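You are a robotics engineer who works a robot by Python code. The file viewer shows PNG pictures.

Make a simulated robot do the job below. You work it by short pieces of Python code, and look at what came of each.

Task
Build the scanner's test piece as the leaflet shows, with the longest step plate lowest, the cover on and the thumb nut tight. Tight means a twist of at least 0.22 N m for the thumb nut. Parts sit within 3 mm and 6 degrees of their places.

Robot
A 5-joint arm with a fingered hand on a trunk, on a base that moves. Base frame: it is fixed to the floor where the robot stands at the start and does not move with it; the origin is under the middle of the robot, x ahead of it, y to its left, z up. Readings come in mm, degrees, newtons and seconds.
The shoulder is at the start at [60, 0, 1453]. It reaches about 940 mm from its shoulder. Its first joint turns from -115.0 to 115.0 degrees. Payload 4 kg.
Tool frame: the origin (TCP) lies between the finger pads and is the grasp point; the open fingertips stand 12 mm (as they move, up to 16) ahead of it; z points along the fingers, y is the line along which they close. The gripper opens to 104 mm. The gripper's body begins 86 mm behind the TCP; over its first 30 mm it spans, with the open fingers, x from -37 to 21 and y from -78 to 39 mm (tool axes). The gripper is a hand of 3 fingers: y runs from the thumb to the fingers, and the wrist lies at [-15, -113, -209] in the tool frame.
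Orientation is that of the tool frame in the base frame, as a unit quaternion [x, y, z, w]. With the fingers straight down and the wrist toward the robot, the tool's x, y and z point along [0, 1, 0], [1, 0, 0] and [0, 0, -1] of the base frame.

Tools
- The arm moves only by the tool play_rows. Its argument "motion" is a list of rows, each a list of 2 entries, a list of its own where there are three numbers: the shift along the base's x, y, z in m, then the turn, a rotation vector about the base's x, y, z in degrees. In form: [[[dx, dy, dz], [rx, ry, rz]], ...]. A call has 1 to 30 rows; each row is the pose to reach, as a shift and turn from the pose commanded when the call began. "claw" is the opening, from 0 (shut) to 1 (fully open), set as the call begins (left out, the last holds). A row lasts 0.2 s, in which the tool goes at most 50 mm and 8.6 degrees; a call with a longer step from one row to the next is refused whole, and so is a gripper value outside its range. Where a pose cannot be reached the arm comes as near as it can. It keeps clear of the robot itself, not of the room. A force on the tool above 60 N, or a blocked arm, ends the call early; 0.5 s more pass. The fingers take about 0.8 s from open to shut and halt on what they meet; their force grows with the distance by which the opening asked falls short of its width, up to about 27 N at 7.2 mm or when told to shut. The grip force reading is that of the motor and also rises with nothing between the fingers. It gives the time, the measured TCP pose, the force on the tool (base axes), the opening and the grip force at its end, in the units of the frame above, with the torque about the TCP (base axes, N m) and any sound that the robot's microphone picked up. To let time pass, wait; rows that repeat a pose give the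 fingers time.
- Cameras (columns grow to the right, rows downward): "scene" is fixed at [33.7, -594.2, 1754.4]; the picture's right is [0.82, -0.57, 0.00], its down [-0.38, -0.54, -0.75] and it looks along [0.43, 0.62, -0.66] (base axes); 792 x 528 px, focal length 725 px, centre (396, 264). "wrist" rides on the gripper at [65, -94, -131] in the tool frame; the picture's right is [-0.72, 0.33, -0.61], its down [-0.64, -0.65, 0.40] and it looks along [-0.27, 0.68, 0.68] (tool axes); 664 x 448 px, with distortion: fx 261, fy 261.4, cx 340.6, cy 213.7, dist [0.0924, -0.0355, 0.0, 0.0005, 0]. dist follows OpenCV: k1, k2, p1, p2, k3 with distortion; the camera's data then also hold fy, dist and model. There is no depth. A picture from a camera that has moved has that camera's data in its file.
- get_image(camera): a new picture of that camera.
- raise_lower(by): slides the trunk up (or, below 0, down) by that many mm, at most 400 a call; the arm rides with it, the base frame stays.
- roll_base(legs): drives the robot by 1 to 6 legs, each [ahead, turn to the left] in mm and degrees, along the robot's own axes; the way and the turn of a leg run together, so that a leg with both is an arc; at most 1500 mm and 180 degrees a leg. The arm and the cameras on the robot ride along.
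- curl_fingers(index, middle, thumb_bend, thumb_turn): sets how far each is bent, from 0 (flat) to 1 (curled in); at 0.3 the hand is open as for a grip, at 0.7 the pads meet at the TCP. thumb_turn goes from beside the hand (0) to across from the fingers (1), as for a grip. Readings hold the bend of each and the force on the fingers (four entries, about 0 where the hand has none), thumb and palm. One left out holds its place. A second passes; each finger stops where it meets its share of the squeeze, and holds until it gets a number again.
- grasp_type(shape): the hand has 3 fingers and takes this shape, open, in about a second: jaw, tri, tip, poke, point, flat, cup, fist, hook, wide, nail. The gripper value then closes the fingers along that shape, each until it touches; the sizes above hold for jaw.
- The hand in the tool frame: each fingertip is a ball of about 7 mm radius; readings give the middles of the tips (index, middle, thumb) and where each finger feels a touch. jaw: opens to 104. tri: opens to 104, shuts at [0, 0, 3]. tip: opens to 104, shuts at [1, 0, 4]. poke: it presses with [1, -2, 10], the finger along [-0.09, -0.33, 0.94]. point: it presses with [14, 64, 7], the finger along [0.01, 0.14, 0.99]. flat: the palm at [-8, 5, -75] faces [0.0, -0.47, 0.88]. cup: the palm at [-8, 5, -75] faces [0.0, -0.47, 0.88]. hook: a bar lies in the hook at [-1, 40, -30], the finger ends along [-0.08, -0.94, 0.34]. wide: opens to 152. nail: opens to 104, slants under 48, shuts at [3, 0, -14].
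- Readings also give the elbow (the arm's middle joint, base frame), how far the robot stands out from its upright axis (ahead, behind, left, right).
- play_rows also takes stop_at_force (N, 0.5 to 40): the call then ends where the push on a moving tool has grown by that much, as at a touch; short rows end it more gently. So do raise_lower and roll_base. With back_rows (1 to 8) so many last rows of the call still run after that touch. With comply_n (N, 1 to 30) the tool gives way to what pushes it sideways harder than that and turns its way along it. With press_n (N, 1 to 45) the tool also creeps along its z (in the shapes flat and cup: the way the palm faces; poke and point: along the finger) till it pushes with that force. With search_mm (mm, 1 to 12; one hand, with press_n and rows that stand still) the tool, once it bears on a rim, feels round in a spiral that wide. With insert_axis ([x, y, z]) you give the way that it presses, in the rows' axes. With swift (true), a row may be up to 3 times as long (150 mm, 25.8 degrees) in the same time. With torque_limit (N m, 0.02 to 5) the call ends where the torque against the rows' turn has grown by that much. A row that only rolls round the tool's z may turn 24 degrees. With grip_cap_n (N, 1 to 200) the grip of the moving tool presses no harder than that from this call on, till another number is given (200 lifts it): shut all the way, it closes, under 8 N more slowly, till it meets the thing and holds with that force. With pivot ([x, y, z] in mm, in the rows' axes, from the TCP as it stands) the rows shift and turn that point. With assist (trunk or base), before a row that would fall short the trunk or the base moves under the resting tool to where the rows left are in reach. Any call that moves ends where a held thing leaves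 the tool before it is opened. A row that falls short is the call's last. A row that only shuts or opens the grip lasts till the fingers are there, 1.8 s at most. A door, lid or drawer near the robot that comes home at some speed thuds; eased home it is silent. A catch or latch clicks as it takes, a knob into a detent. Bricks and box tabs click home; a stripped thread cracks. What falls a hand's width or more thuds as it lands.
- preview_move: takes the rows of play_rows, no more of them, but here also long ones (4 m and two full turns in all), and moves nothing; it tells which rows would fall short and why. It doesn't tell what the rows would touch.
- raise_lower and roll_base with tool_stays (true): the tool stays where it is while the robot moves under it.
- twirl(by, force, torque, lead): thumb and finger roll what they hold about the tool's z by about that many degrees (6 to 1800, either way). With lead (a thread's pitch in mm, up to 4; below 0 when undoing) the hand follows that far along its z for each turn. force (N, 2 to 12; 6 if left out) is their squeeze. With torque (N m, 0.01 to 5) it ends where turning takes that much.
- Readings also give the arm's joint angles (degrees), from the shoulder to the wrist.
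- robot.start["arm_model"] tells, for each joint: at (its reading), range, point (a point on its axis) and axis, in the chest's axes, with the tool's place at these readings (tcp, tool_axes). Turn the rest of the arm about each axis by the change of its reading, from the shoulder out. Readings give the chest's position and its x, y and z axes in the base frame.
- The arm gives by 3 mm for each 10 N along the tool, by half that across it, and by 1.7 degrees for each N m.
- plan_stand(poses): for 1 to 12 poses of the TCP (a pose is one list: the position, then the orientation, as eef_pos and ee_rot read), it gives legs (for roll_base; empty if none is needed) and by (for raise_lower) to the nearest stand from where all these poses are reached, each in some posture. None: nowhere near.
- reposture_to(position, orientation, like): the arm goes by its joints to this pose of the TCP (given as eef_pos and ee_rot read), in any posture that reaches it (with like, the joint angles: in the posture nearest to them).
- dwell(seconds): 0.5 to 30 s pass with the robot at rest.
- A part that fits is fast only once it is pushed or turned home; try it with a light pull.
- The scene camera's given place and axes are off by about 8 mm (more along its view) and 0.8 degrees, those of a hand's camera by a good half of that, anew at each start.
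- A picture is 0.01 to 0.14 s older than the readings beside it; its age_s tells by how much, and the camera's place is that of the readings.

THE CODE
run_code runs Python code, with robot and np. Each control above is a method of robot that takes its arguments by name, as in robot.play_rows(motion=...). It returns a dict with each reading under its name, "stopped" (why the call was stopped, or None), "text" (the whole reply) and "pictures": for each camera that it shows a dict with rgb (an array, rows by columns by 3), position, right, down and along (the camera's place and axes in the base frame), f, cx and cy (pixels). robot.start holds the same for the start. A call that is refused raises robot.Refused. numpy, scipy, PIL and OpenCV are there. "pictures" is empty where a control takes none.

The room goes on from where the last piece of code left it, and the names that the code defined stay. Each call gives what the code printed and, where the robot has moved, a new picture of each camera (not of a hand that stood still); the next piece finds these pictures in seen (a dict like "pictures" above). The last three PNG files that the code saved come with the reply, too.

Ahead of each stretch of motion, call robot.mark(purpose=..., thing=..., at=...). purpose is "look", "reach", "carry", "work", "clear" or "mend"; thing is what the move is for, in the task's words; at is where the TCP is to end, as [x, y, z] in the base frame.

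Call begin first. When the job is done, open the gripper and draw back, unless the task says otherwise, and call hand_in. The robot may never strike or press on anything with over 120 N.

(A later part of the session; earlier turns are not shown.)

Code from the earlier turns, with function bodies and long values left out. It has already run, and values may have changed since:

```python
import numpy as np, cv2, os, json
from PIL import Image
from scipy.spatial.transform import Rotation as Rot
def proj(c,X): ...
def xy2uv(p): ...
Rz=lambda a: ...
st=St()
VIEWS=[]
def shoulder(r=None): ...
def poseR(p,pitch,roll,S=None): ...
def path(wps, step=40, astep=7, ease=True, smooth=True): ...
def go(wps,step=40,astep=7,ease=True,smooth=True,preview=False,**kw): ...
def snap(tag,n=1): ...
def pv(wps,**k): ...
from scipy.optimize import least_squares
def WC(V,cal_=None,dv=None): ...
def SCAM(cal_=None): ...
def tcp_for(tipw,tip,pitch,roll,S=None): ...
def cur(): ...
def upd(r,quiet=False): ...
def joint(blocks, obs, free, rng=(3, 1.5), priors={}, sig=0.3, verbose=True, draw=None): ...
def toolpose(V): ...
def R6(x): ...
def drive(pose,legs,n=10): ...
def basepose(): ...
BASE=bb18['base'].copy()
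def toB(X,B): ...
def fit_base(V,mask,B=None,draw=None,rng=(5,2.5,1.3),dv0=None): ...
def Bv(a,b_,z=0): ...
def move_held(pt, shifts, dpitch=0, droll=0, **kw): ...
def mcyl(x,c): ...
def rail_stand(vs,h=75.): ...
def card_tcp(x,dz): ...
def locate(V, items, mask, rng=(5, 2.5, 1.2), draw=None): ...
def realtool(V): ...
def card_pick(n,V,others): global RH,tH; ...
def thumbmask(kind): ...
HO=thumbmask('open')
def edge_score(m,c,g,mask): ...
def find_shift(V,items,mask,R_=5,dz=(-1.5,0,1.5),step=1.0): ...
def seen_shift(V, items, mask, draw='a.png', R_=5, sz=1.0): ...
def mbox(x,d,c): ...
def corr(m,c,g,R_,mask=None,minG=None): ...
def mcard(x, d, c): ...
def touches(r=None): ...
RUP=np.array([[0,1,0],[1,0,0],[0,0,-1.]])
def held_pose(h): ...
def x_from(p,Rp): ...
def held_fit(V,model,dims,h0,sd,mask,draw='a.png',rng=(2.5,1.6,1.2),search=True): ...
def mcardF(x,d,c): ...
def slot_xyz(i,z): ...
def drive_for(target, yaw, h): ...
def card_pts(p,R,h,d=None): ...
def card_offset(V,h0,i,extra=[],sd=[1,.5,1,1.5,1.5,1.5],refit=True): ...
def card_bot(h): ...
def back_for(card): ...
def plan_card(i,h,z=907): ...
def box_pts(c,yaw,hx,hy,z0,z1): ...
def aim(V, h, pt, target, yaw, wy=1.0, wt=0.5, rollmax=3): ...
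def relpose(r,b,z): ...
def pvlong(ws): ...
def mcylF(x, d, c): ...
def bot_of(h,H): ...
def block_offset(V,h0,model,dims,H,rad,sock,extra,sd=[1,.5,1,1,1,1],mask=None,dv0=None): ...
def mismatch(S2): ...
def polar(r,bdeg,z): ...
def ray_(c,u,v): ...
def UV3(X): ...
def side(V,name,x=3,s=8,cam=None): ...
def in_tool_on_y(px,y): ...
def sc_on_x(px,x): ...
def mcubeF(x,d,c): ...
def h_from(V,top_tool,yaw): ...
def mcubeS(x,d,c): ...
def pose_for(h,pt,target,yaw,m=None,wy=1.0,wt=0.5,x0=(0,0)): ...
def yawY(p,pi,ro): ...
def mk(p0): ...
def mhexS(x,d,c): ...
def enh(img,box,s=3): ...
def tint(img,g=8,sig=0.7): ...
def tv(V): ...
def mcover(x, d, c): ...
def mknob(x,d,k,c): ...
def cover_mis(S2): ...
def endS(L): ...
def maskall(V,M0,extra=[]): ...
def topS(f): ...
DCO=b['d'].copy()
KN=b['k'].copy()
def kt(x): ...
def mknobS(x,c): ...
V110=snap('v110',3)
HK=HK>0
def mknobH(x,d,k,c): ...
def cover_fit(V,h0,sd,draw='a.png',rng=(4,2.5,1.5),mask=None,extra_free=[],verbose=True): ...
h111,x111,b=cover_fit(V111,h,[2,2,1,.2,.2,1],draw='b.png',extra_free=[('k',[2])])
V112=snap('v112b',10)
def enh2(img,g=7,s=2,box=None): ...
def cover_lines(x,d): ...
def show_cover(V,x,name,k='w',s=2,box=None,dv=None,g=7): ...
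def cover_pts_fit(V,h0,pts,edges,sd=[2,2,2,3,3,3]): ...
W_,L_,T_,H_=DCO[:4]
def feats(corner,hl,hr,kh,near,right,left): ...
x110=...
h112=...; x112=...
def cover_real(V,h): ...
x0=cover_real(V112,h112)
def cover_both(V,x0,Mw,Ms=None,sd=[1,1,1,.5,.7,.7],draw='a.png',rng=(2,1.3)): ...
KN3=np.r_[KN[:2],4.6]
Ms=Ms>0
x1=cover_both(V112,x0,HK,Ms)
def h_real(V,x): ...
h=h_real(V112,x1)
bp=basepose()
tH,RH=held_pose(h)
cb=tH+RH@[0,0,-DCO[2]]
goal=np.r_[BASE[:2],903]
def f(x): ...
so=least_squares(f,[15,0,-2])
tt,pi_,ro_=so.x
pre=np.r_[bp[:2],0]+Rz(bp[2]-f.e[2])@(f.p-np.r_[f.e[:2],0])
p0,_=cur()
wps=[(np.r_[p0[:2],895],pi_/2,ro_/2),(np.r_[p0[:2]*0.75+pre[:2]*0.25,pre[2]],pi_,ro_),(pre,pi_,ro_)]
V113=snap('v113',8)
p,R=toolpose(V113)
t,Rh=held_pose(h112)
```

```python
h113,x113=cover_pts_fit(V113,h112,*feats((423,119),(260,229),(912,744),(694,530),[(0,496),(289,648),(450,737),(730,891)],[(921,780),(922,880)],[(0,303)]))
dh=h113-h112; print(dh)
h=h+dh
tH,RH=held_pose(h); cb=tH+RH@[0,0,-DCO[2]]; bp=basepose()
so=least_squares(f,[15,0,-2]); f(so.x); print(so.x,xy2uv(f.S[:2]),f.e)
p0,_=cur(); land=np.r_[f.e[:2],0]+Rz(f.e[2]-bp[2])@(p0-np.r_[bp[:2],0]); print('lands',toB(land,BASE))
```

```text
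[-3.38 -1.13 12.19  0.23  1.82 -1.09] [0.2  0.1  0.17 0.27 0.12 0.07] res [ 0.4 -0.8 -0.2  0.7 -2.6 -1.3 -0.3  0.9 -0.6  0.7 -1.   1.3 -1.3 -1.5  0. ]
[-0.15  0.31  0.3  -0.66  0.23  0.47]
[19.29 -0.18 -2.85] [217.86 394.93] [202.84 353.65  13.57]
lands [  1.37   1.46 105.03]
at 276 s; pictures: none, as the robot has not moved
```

```python
upd(robot.roll_base(legs=[[80,float(so.x[0])]]))
V114=snap('v114',10)
print(basepose(),xy2uv(shoulder()[:2])); print(st.r['fingertips'],st.r['finger forces'])
p,R=toolpose(V114); t,Rh=held_pose(h113)
show_cover(V114,x_from(p+R@t,R@Rh),'a.png')
show_cover(V114,x_from(p+R@t,R@Rh),'b.png',k='s',s=6,box=(320,160,510,330),g=4)
```

```text
t 277.8 pos [693.92 305.86 920.28] uv [654.84 382.44] pitch/roll/az [  0.55  -2.53 -10.03] yawY -8.0 F [-0.1, 0.3, -3.0] T [-0.01, -0.02, 0.01] w 29.7 g 15.8 stop None
   ['touch: [[4.6, 17.6, 4.0], [-8.1, 18.3, 4.1], [-1.0, -18.4, 2.7]]']
[199.55 357.2   13.59] [214.38 395.91]
[[4.0, 20.3, 3.7], [-11.5, 21.6, 3.9], [1.6, -24.0, 3.1]] [9.7, 5.4, 0.0, 0.0, 13.5, 0.1]
at 278 s; pictures: scene, wrist, a.png, b.png
```

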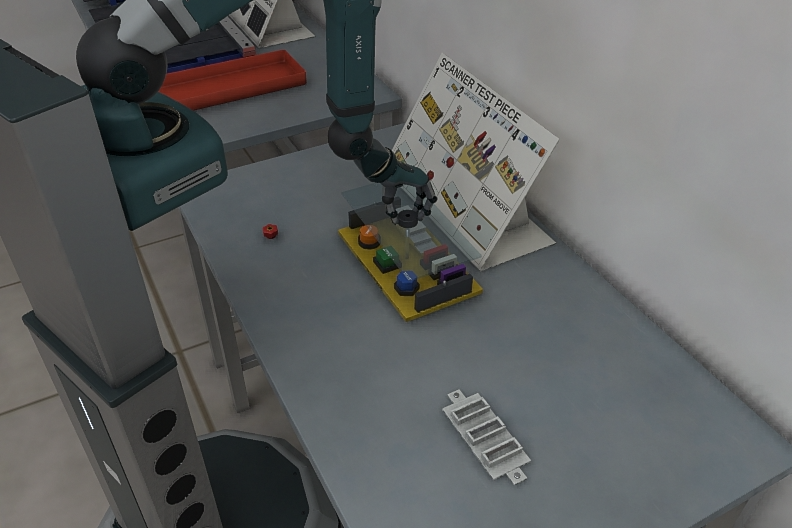

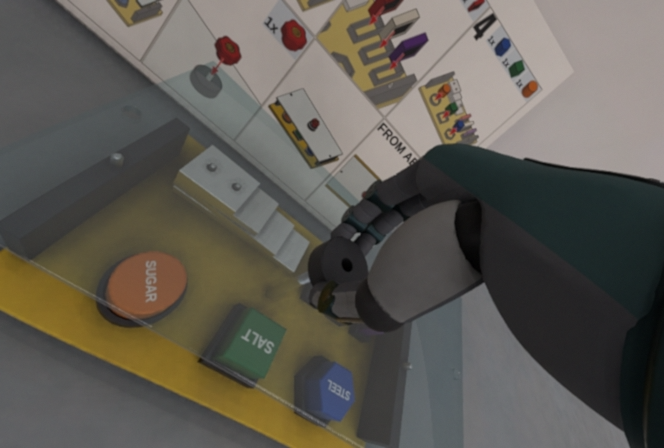

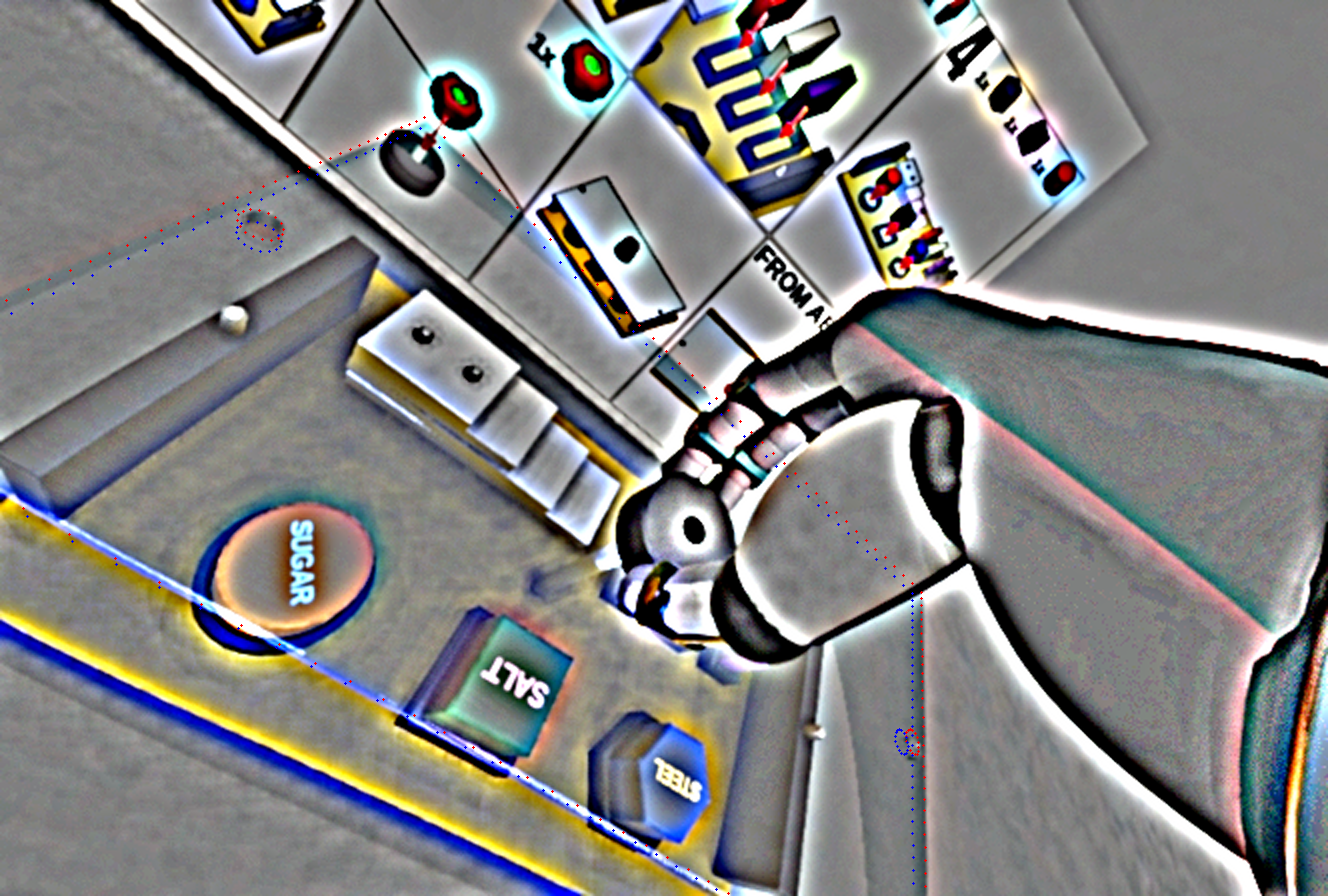

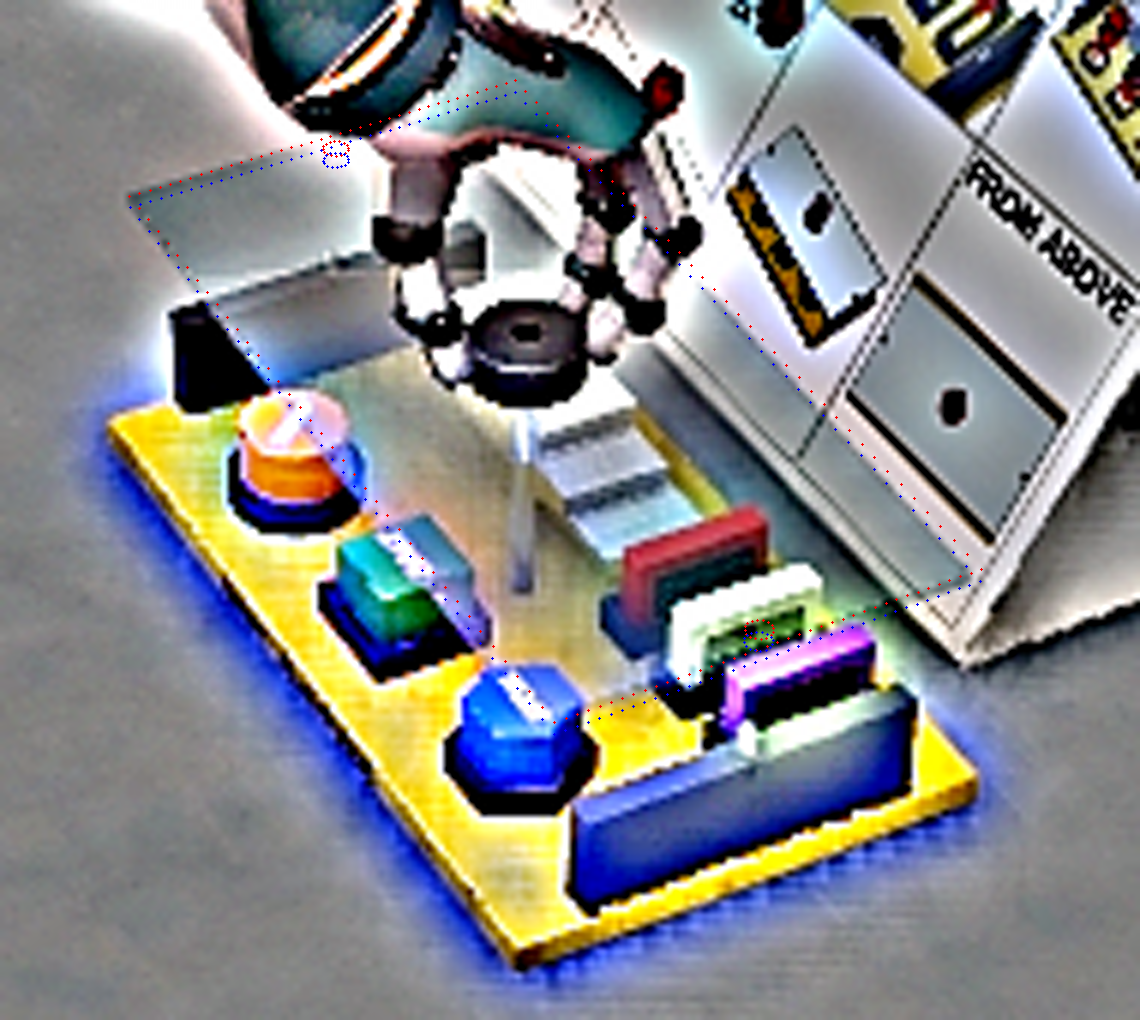

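```python
def knob_pts(x): return np.array([x[:3]+R6(x)@[21*np.cos(a),21*np.sin(a),z] for a in np.arange(0,6.28,.4) for z in(0,KN[1])])
def near_band(V,x,M):
    m=M.astype(np.uint8).copy(); c=WC(V); P=x[:3]+np.linspace([-W_,-L_,-2],[-W_,L_,-2],60)@R6(x).T; P=P[(P-c['position'])@c['along']>30]
    q=proj(c,P); q=q[(abs(q)<1500).all(1)]; cv2.polylines(m,[np.int32(q)],False,1,9); return m>0
def smask(x):
    m=np.zeros((528,792),np.uint8); sc=SCAM(); p,R=cur()
    for T in st.r['fingertips']:
        P=p+np.array([T,np.array(T)*[1,1.5,0]+[0,0,-25]])@R.T; q=proj(sc,P); cv2.line(m,tuple(np.int32(q[0].round())),tuple(np.int32(q[1].round())),1,9)
    return m>0
def cover_now(V,hc,draw=True):
    p,R=toolpose(V); t,Rh=held_pose(hc); xr=x_from(p+R@t,R@Rh)
    M=near_band(V,xr,maskall(V,HK,[knob_pts(xr)]))
    fit_base(V,M,draw='b.png' if draw else None)
    x0=cover_real(V,hc); n='dv_'+V['tag']
    b=joint({'x':x0,n:V['dv']},[(lambda x,c:mknobH(x,DCO,KN3,c),'x',V,'w',HK),(lambda x,c:mknobH(x,DCO,KN3,c),'x',V,'s',smask(x0))],[('x',[0,1,2])],rng=(2.5,1.5,1.2),priors={'x':(x0,[1.5,1.5,1.5,1,1,1])},draw=('a.png',[0,1]) if draw else None)
    for nm,x in(('sheet',x0),('knob',b['x'])):
        R_=R6(x); print(nm,'bore',toB(x[:3]+R_@[0,0,-T_],BASE)+[0,0,BASE[2]],'left hole',toB(x[:3]+R_@[0,H_,-T_],BASE)+[0,-H_,BASE[2]],'right hole',toB(x[:3]+R_@[0,-H_,-T_],BASE)+[0,H_,BASE[2]],'yaw',round(x[3]-BASE[3],2),'tilt',x[4:])
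    return x0,b['x']
xs,xk=cover_now(V114,h113)
print('knob-based in hand',h_real(V114,xk))
```

```text
dv_v114 [ 0.15  1.66  0.23  0.12 -0.08  0.05] sd [0.3  0.24 0.13 0.05 0.06 0.04]
[('v114w', 106, 0.11)]
x [690.68 302.54 908.7   -6.85   0.33  -0.42] sd [0.13 0.08 0.13]
[('v114w', 35, 0.36), ('v114s', 41, 0.18)]
sheet bore [ -0.52  -3.05 902.71] left hole [  0.28  -3.06 903.64] right hole [ -1.31  -3.05 901.78] yaw -0.32 tilt [ 0.33 -0.42]
knob bore [ -1.45  -2.18 903.86] left hole [ -0.65  -2.18 904.79] right hole [ -2.24  -2.17 902.93] yaw -0.32 tilt [ 0.33 -0.42]
knob-based in hand [-2.56 -2.07 11.02  0.23  1.82 -1.09]
at 278 s; pictures: b.png, a.png
```

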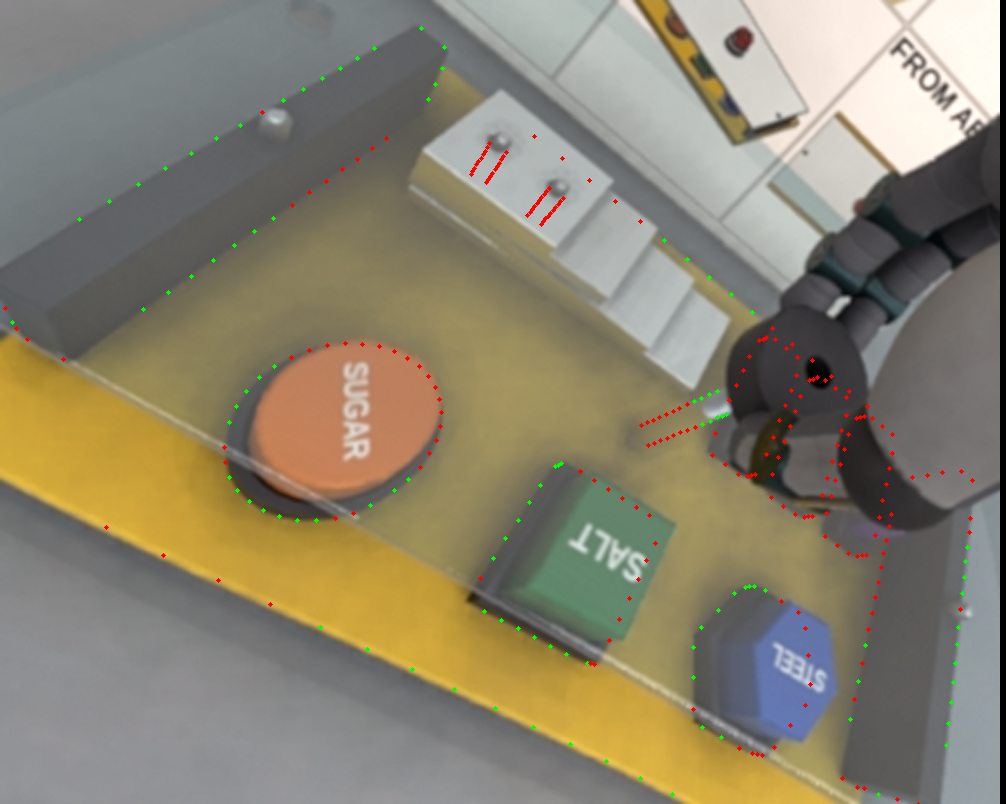

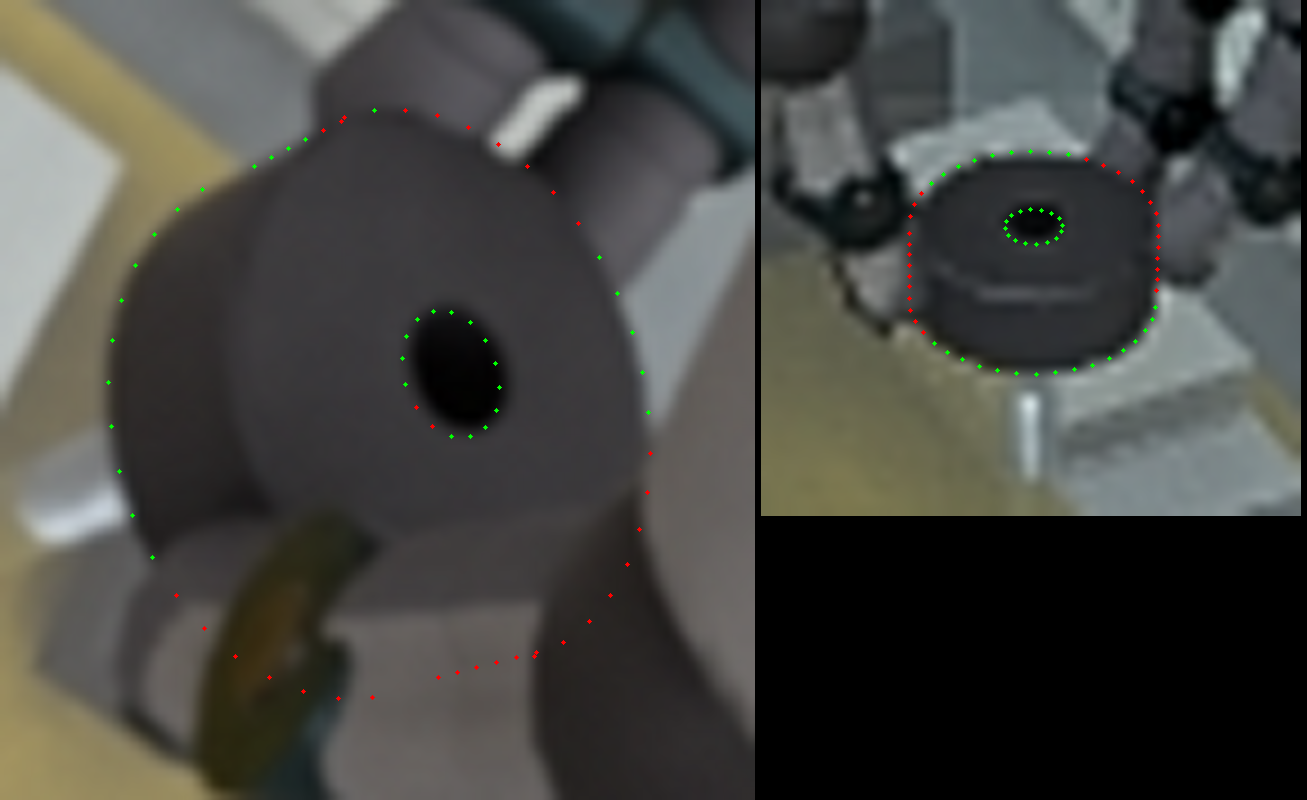

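```python
tH,RH=held_pose(h113); cb=tH+RH@[0,0,-T_]
d=Bv(1.0,2.6,0)
move_held(cb,[d*0.6+[0,0,-4],d+[0,0,-9],d+[0,0,-12.5]],droll=-0.2,dpitch=-0.3)
V115=snap('v115',10)
xs,xk=cover_now(V115,h113)
p,R=toolpose(V115); t,Rh=held_pose(h113)
show_cover(V115,x_from(p+R@t,R@Rh),'c.png')
```

```text
t 279.0 pos [693.85 309.89 907.84] uv [654.31 386.45] pitch/roll/az [ 0.33 -2.71 -9.42] yawY -7.3 F [-1.2, 1.0, -2.8] T [0.02, -0.05, 0.0] w 29.7 g 16.2 stop None
   ['touch: [[4.9, 17.6, 4.0], [-10.2, 17.8, 5.1], [-1.6, -18.6, 3.6]]']
dv_v115 [ 1.44  1.24  1.17  0.03 -0.03  0.06] sd [0.29 0.26 0.14 0.06 0.06 0.04]
[('v115w', 88, 0.15)]
x [691.17 305.15 896.59  -6.22   0.24  -0.07] sd [0.13 0.08 0.13]
[('v115w', 34, 0.27), ('v115s', 41, 0.19)]
sheet bore [ -0.25  -0.29 890.51] left hole [ -1.02  -0.29 891.13] right hole [  0.53  -0.29 889.9 ] yaw 0.31 tilt [ 0.24 -0.07]
knob bore [ -1.29   0.46 891.75] left hole [ -2.06   0.46 892.37] right hole [ -0.51   0.47 891.14] yaw 0.31 tilt [ 0.24 -0.07]
at 279 s; pictures: scene, wrist, b.png, a.png, c.png
```

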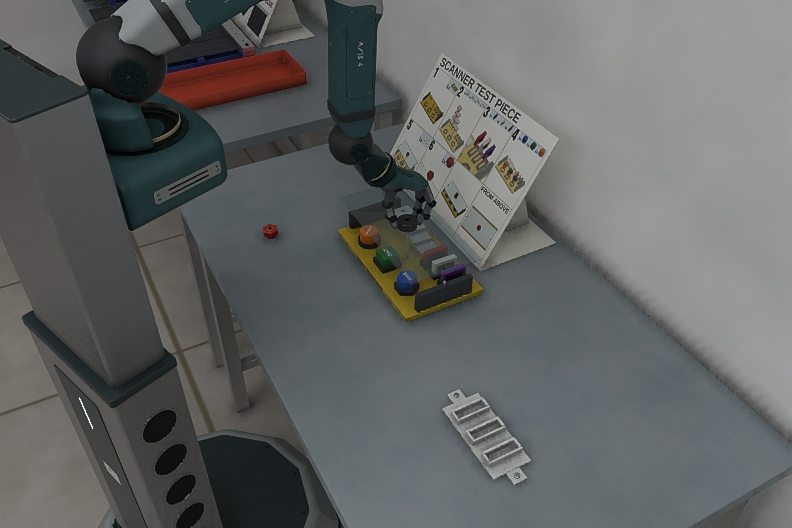

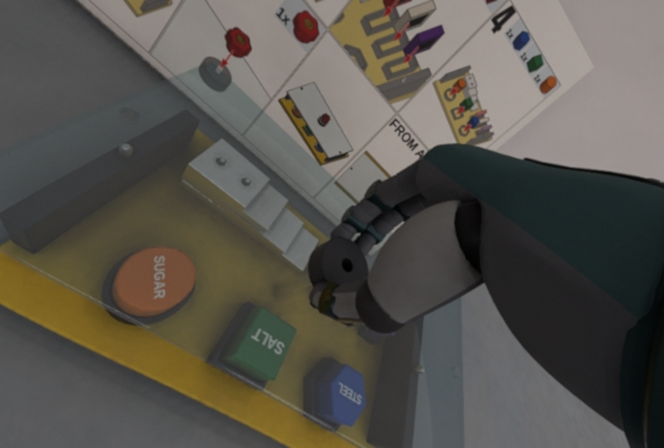

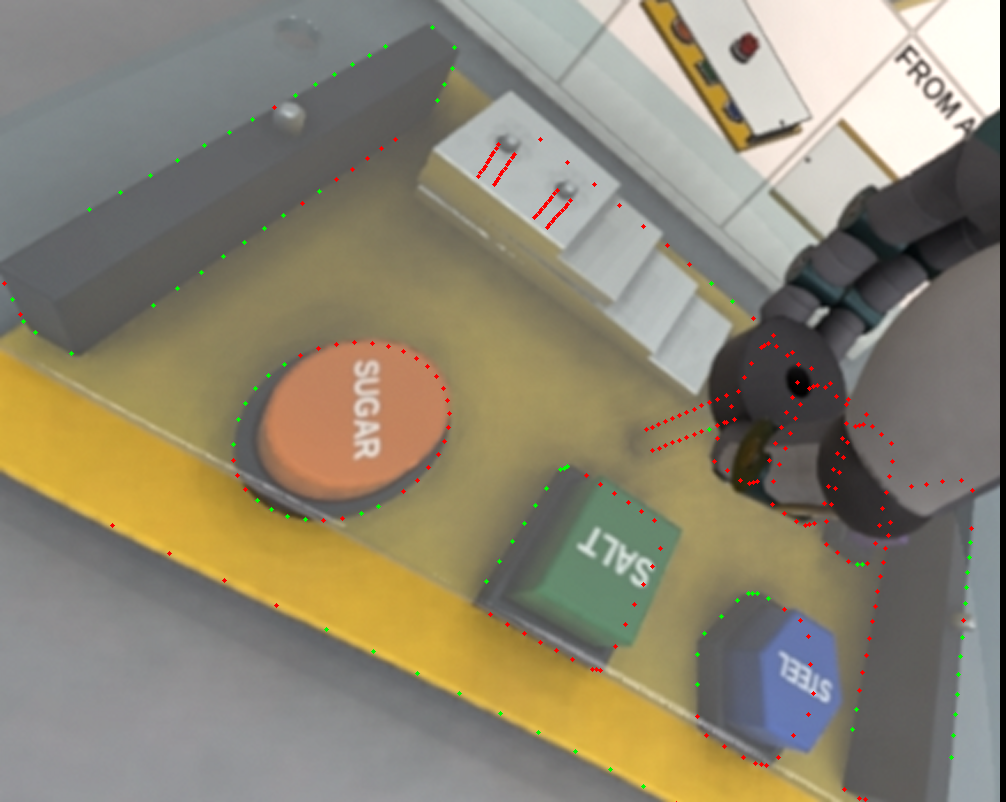

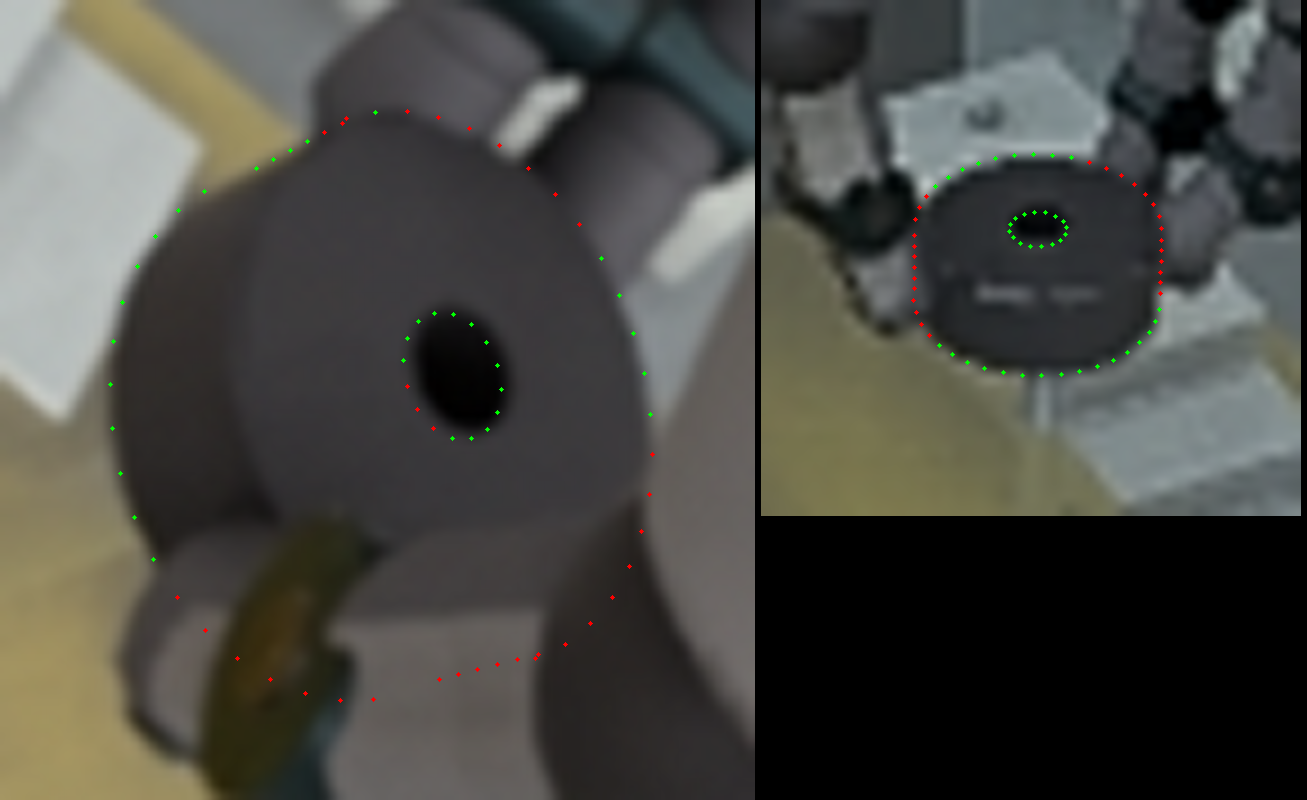

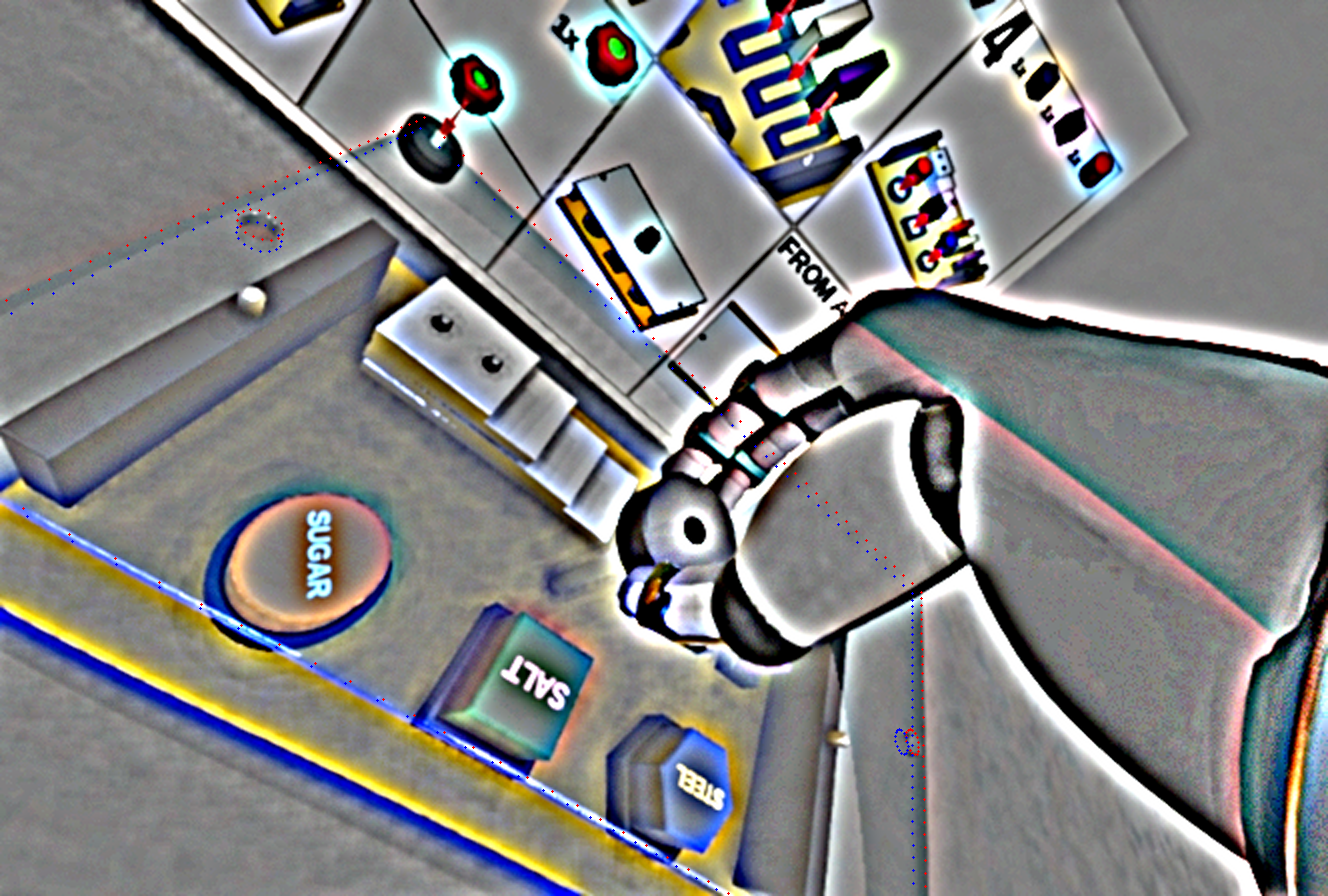

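```python
d=Bv(0.7,-0.1,0)
r=move_held(cb,[d+[0,0,-z] for z in(1.5,4,7,11,15,19,23,26)],stop_at_force=3)
V116=snap('v116',10)
xs,xk=cover_now(V116,h113)
p,R=toolpose(V116); t,Rh=held_pose(h113)
show_cover(V116,x_from(p+R@t,R@Rh),'c.png')
```

```text
t 281.5 pos [694.59 309.19 881.99] uv [655.13 385.84] pitch/roll/az [ 0.27 -2.76 -9.54] yawY -7.3 F [0.1, 0.4, -3.4] T [0.01, 0.03, 0.02] w 29.7 g 15.8 stop None
   ['touch: [[5.4, 17.6, 3.7], [-10.3, 17.4, 3.3], [-1.3, -18.6, 3.3]]']
dv_v116 [ 0.85  0.38  1.8   0.12 -0.06  0.01] sd [0.23 0.23 0.11 0.05 0.06 0.04]
[('v116w', 82, 0.12)]
x [693.11 305.13 869.62  -6.15   0.28  -0.05] sd [0.14 0.09 0.14]
[('v116w', 30, 0.2), ('v116s', 39, 0.21)]
sheet bore [  1.45   0.28 864.07] left hole [  0.51   0.27 864.77] right hole [  2.38   0.28 863.38] yaw 0.38 tilt [ 0.28 -0.05]
knob bore [  0.64   0.67 864.78] left hole [ -0.29   0.67 865.48] right hole [  1.58   0.68 864.09] yaw 0.38 tilt [ 0.28 -0.05]
at 282 s; pictures: scene, wrist, b.png, a.png, c.png
```

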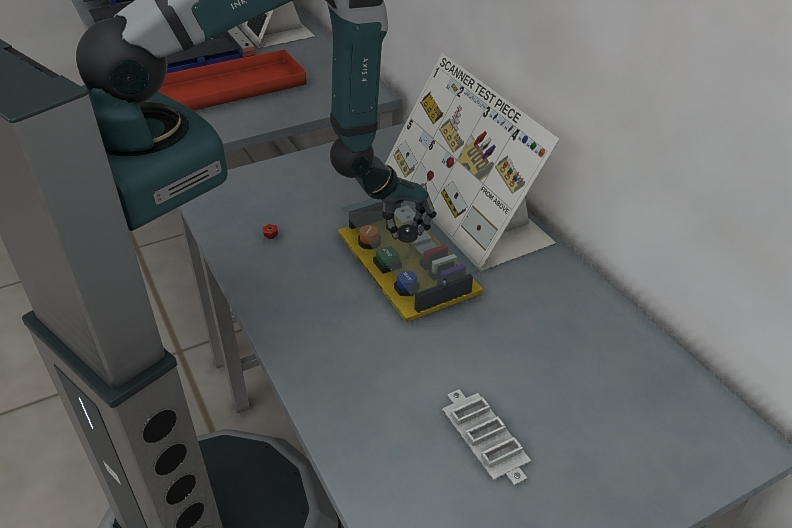

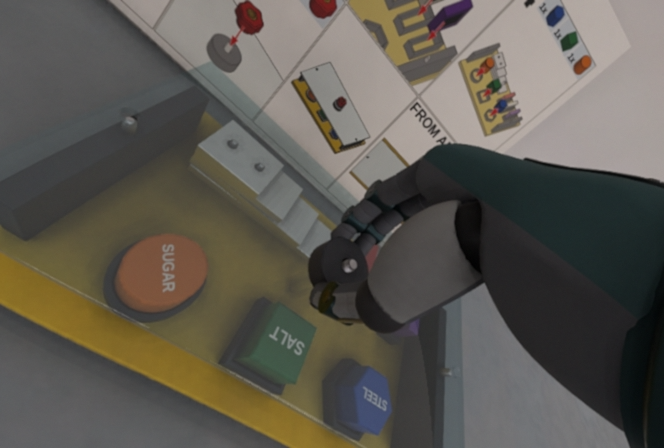

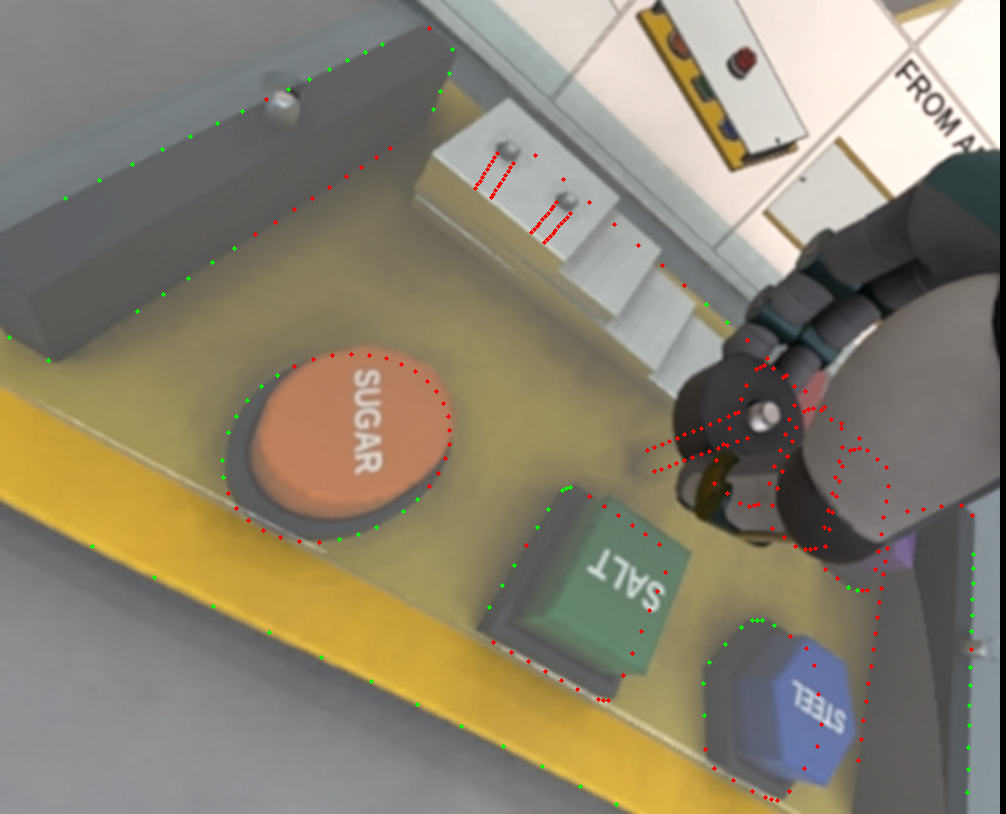

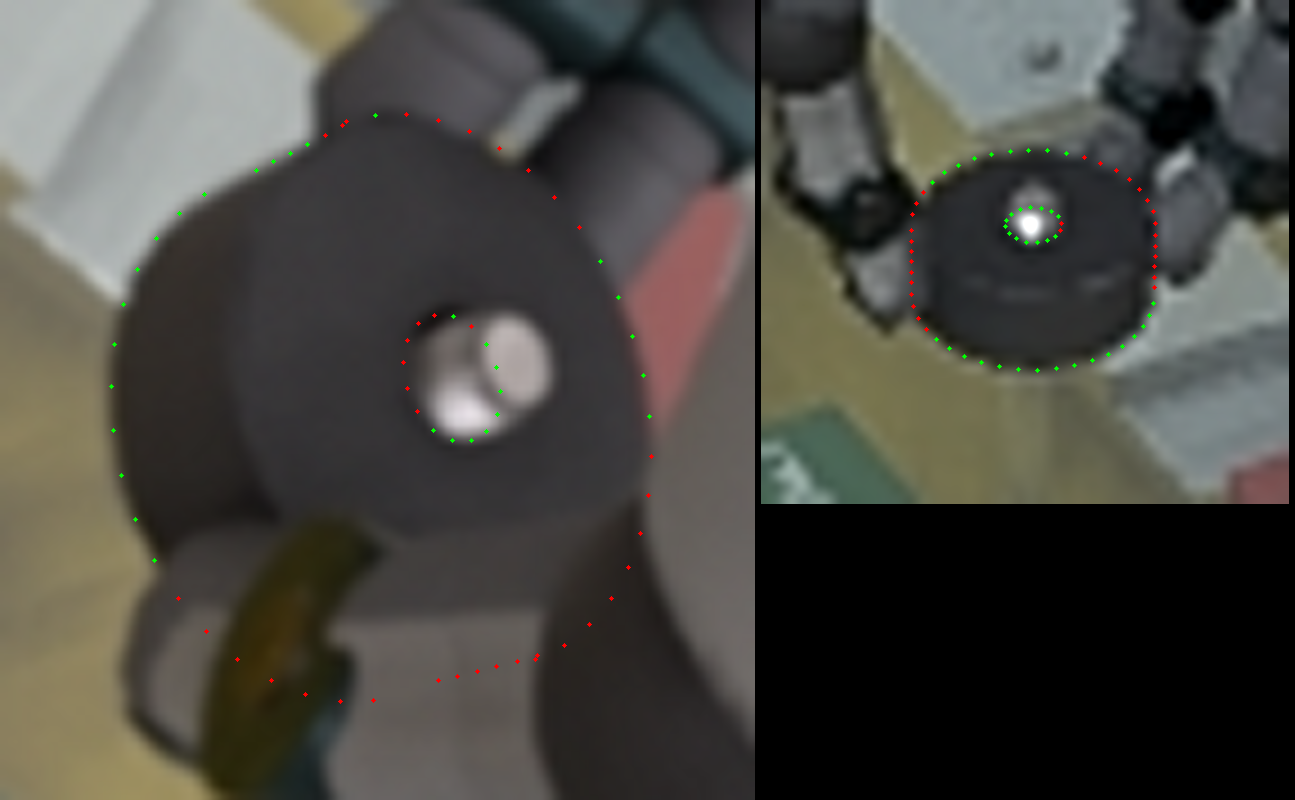

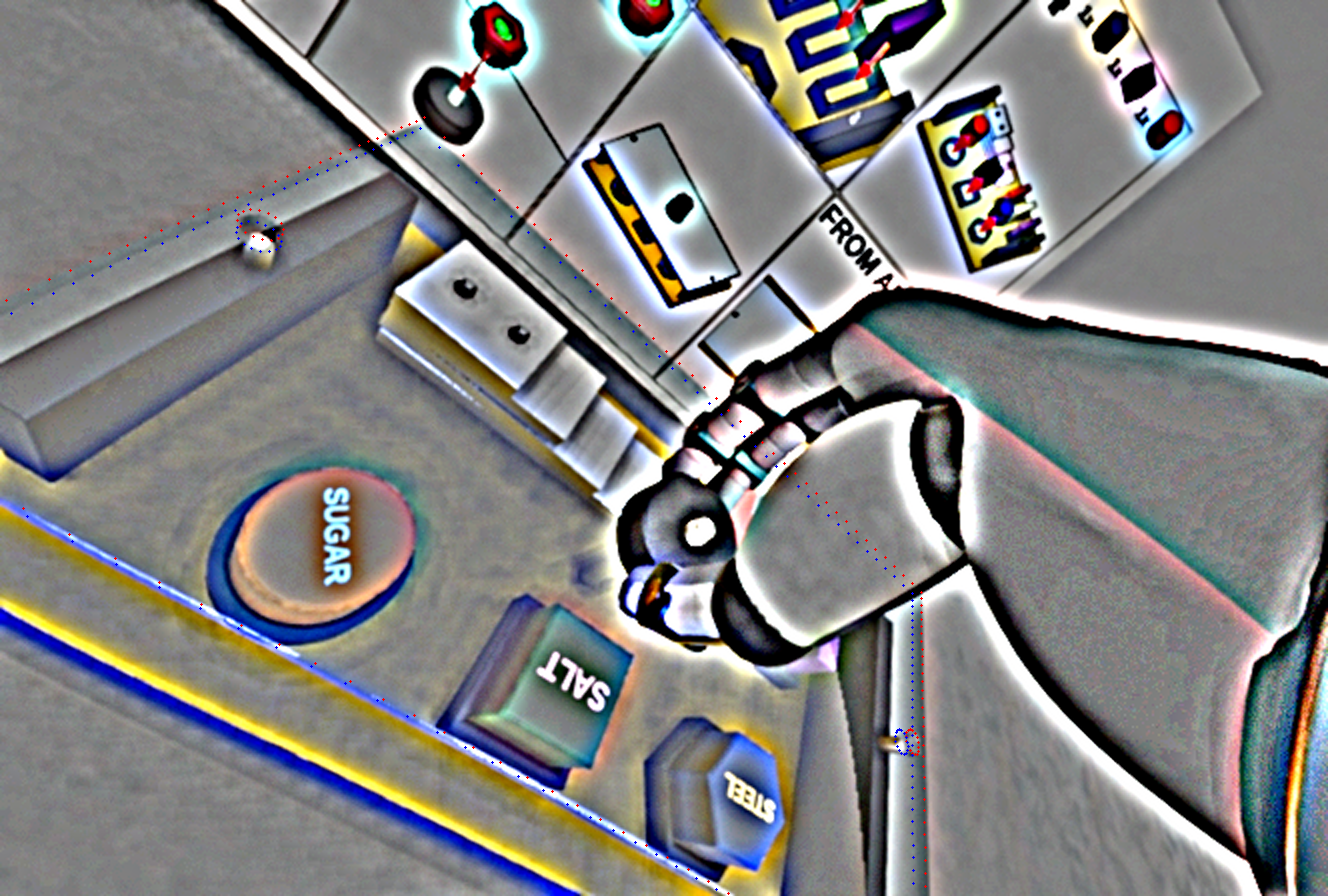

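```python
d=Bv(-0.6,-0.2,0)
r=move_held(cb,[d+[0,0,-z] for z in(2,4.5,7,9,10.5,12,13)],stop_at_force=4.5)
V117=snap('v117',10)
xs,xk=cover_now(V117,h113,draw=False)
p,R=toolpose(V117); t,Rh=held_pose(h113)
show_cover(V117,x_from(p+R@t,R@Rh),'c.png')
def crop(img,cx,cy,r=22,s=11,gain=2.2): return np.clip(cv2.resize(img[cy-r:cy+r,cx-r:cx+r].astype(np.float32),None,fx=s,fy=s,interpolation=cv2.INTER_CUBIC)*gain,0,255).astype(np.uint8)
Image.fromarray(np.hstack([crop(V117['w']['rgb'],130,114),crop(V117['w']['rgb'],456,371)])).save('a.png')
```

```text
t 283.7 pos [695.42 309.01 871.27] uv [655.97 385.75] pitch/roll/az [ 0.35 -2.75 -9.5 ] yawY -7.3 F [0.1, -0.1, -1.7] T [0.03, -0.03, -0.01] w 29.9 g 16.2 stop stopped in row 7: the force on the tool changed by as much as was asked; the commanded pose now lies on the row's line, as far along as the tool got
   ['touch: [[4.3, 15.3, 4.4], [-9.9, 17.0, 2.6], [-3.0, -18.5, 3.0]]', "stopped in row 7: the force on the tool changed by as much as was asked; the commanded pose now lies on the row's line, as far along as the tool got"]
dv_v117 [ 1.86  0.93 -0.69  0.16 -0.12  0.06] sd [0.23 0.22 0.11 0.05 0.06 0.05]
[('v117w', 74, 0.18)]
x [692.42 305.   860.49  -6.17   0.29  -0.14] sd [0.14 0.09 0.15]
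[('v117w', 29, 0.29), ('v117s', 32, 0.15)]
sheet bore [  1.1    0.03 854.67] left hole [  0.21   0.03 855.43] right hole [  1.99   0.04 853.91] yaw 0.36 tilt [ 0.29 -0.14]
knob bore [ -0.02   0.46 855.65] left hole [ -0.91   0.45 856.41] right hole [  0.87   0.46 854.89] yaw 0.36 tilt [ 0.29 -0.14]
at 284 s; pictures: scene, wrist, c.png, a.png
```

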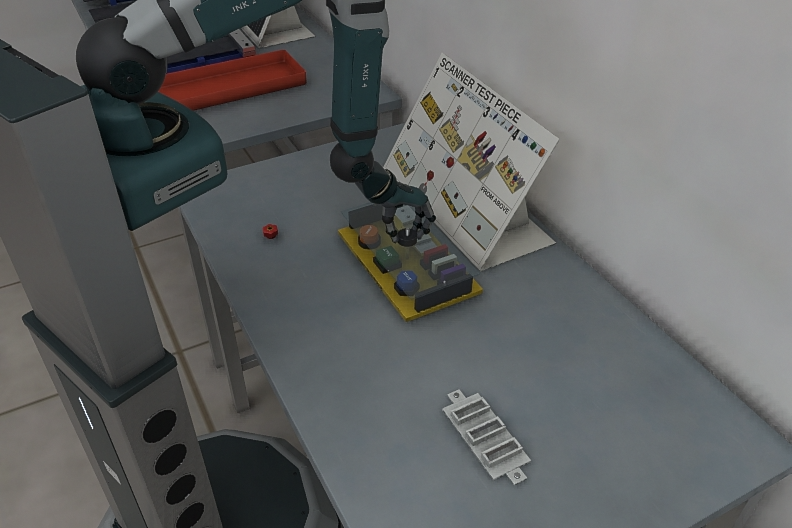

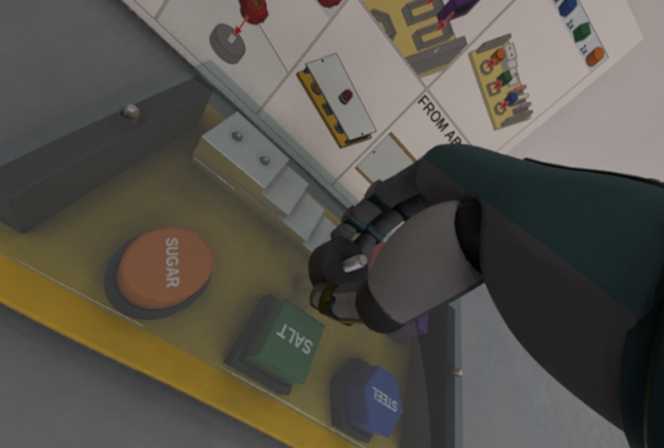

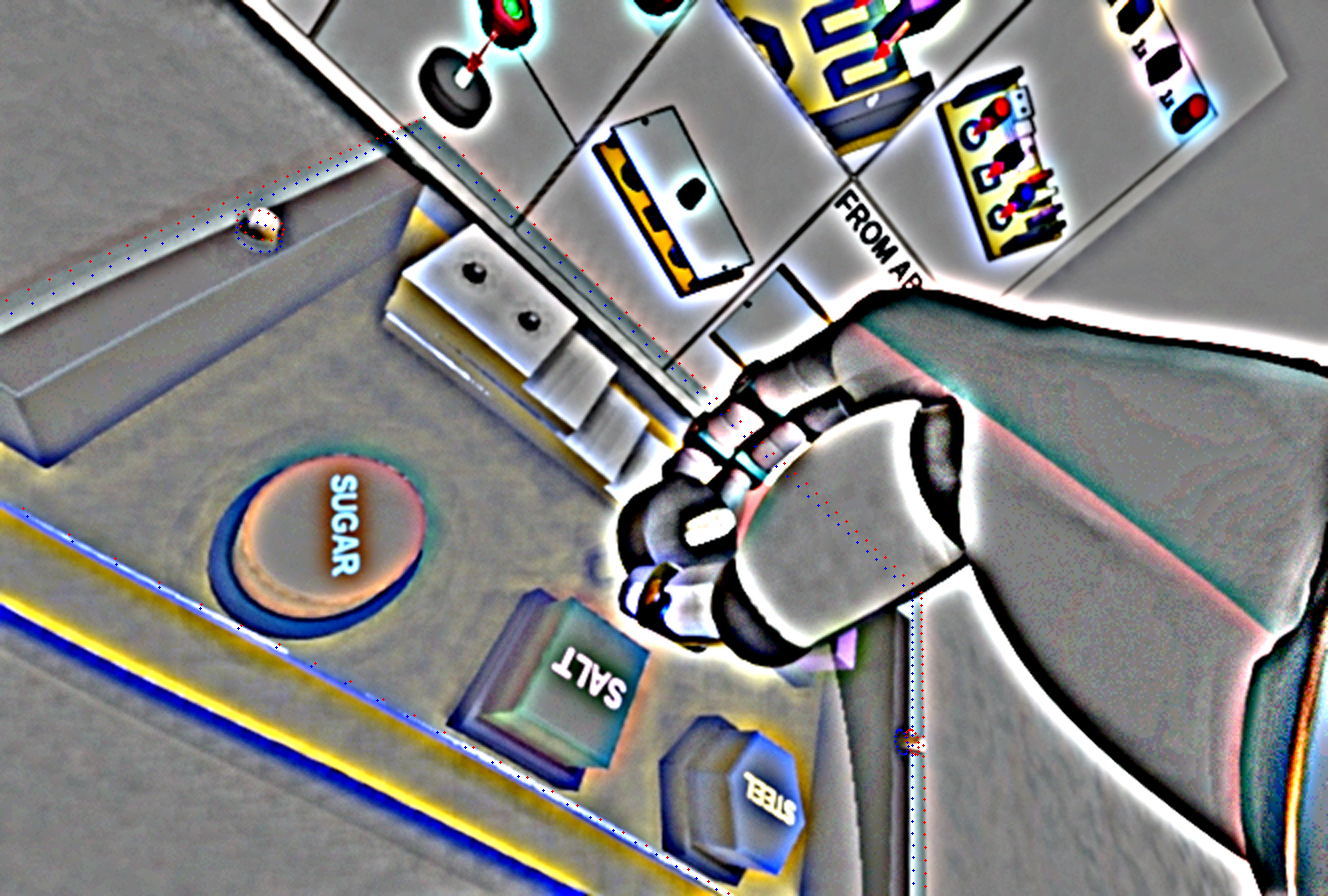

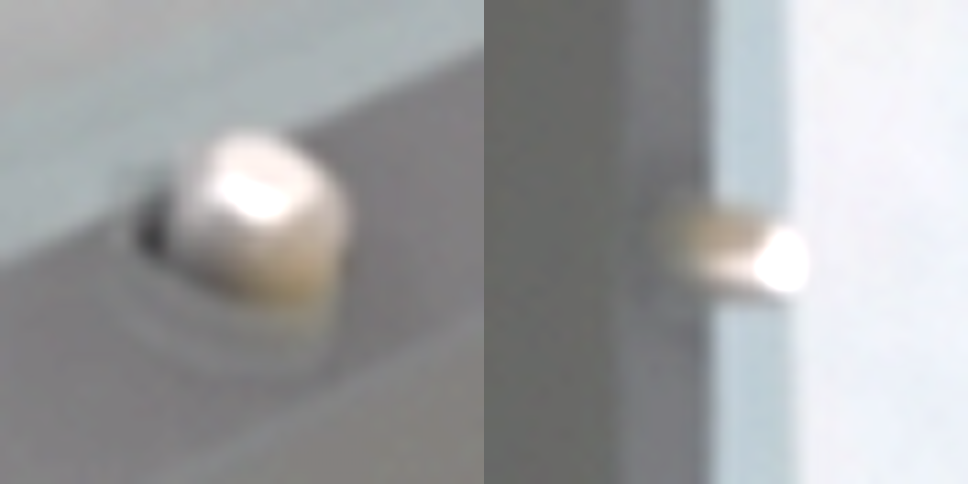

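```python
N0=np.array([505.6,538,815.])
ims=[]
for V in VIEWS:
    c=WC(V); d=(N0-c['position'])@c['along']
    if d<20: continue
    q=proj(c,N0[None])[0]
    if -10<q[0]<660 and 0<q[1]<440 and not HO[int(min(q[1],447)),int(np.clip(q[0],0,663))]:
        dist=np.linalg.norm(N0-c['position']); print(V['tag'],np.round(q),round(dist))
        if dist<330:
            im=np.pad(V['w']['rgb'],((60,60),(60,60),(0,0))); ims.append(crop(im,int(q[0])+60,int(q[1])+60,45,4,1.8))
ims=ims[:12]
while len(ims)%4: ims.append(np.zeros_like(ims[0]))
Image.fromarray(np.vstack([np.hstack(ims[i:i+4]) for i in range(0,len(ims),4)])).save('a.png')
Image.fromarray(np.hstack([crop(V117['s']['rgb'],270,231,16,20,1.9),crop(V114['w']['rgb'],293,35,20,16,1.6)])).save('b.png')
```

```text
v1 [296. 149.] 411
v112 [-2. 67.] 239
v112b [-2. 67.] 239
at 284 s; pictures: a.png, b.png
```

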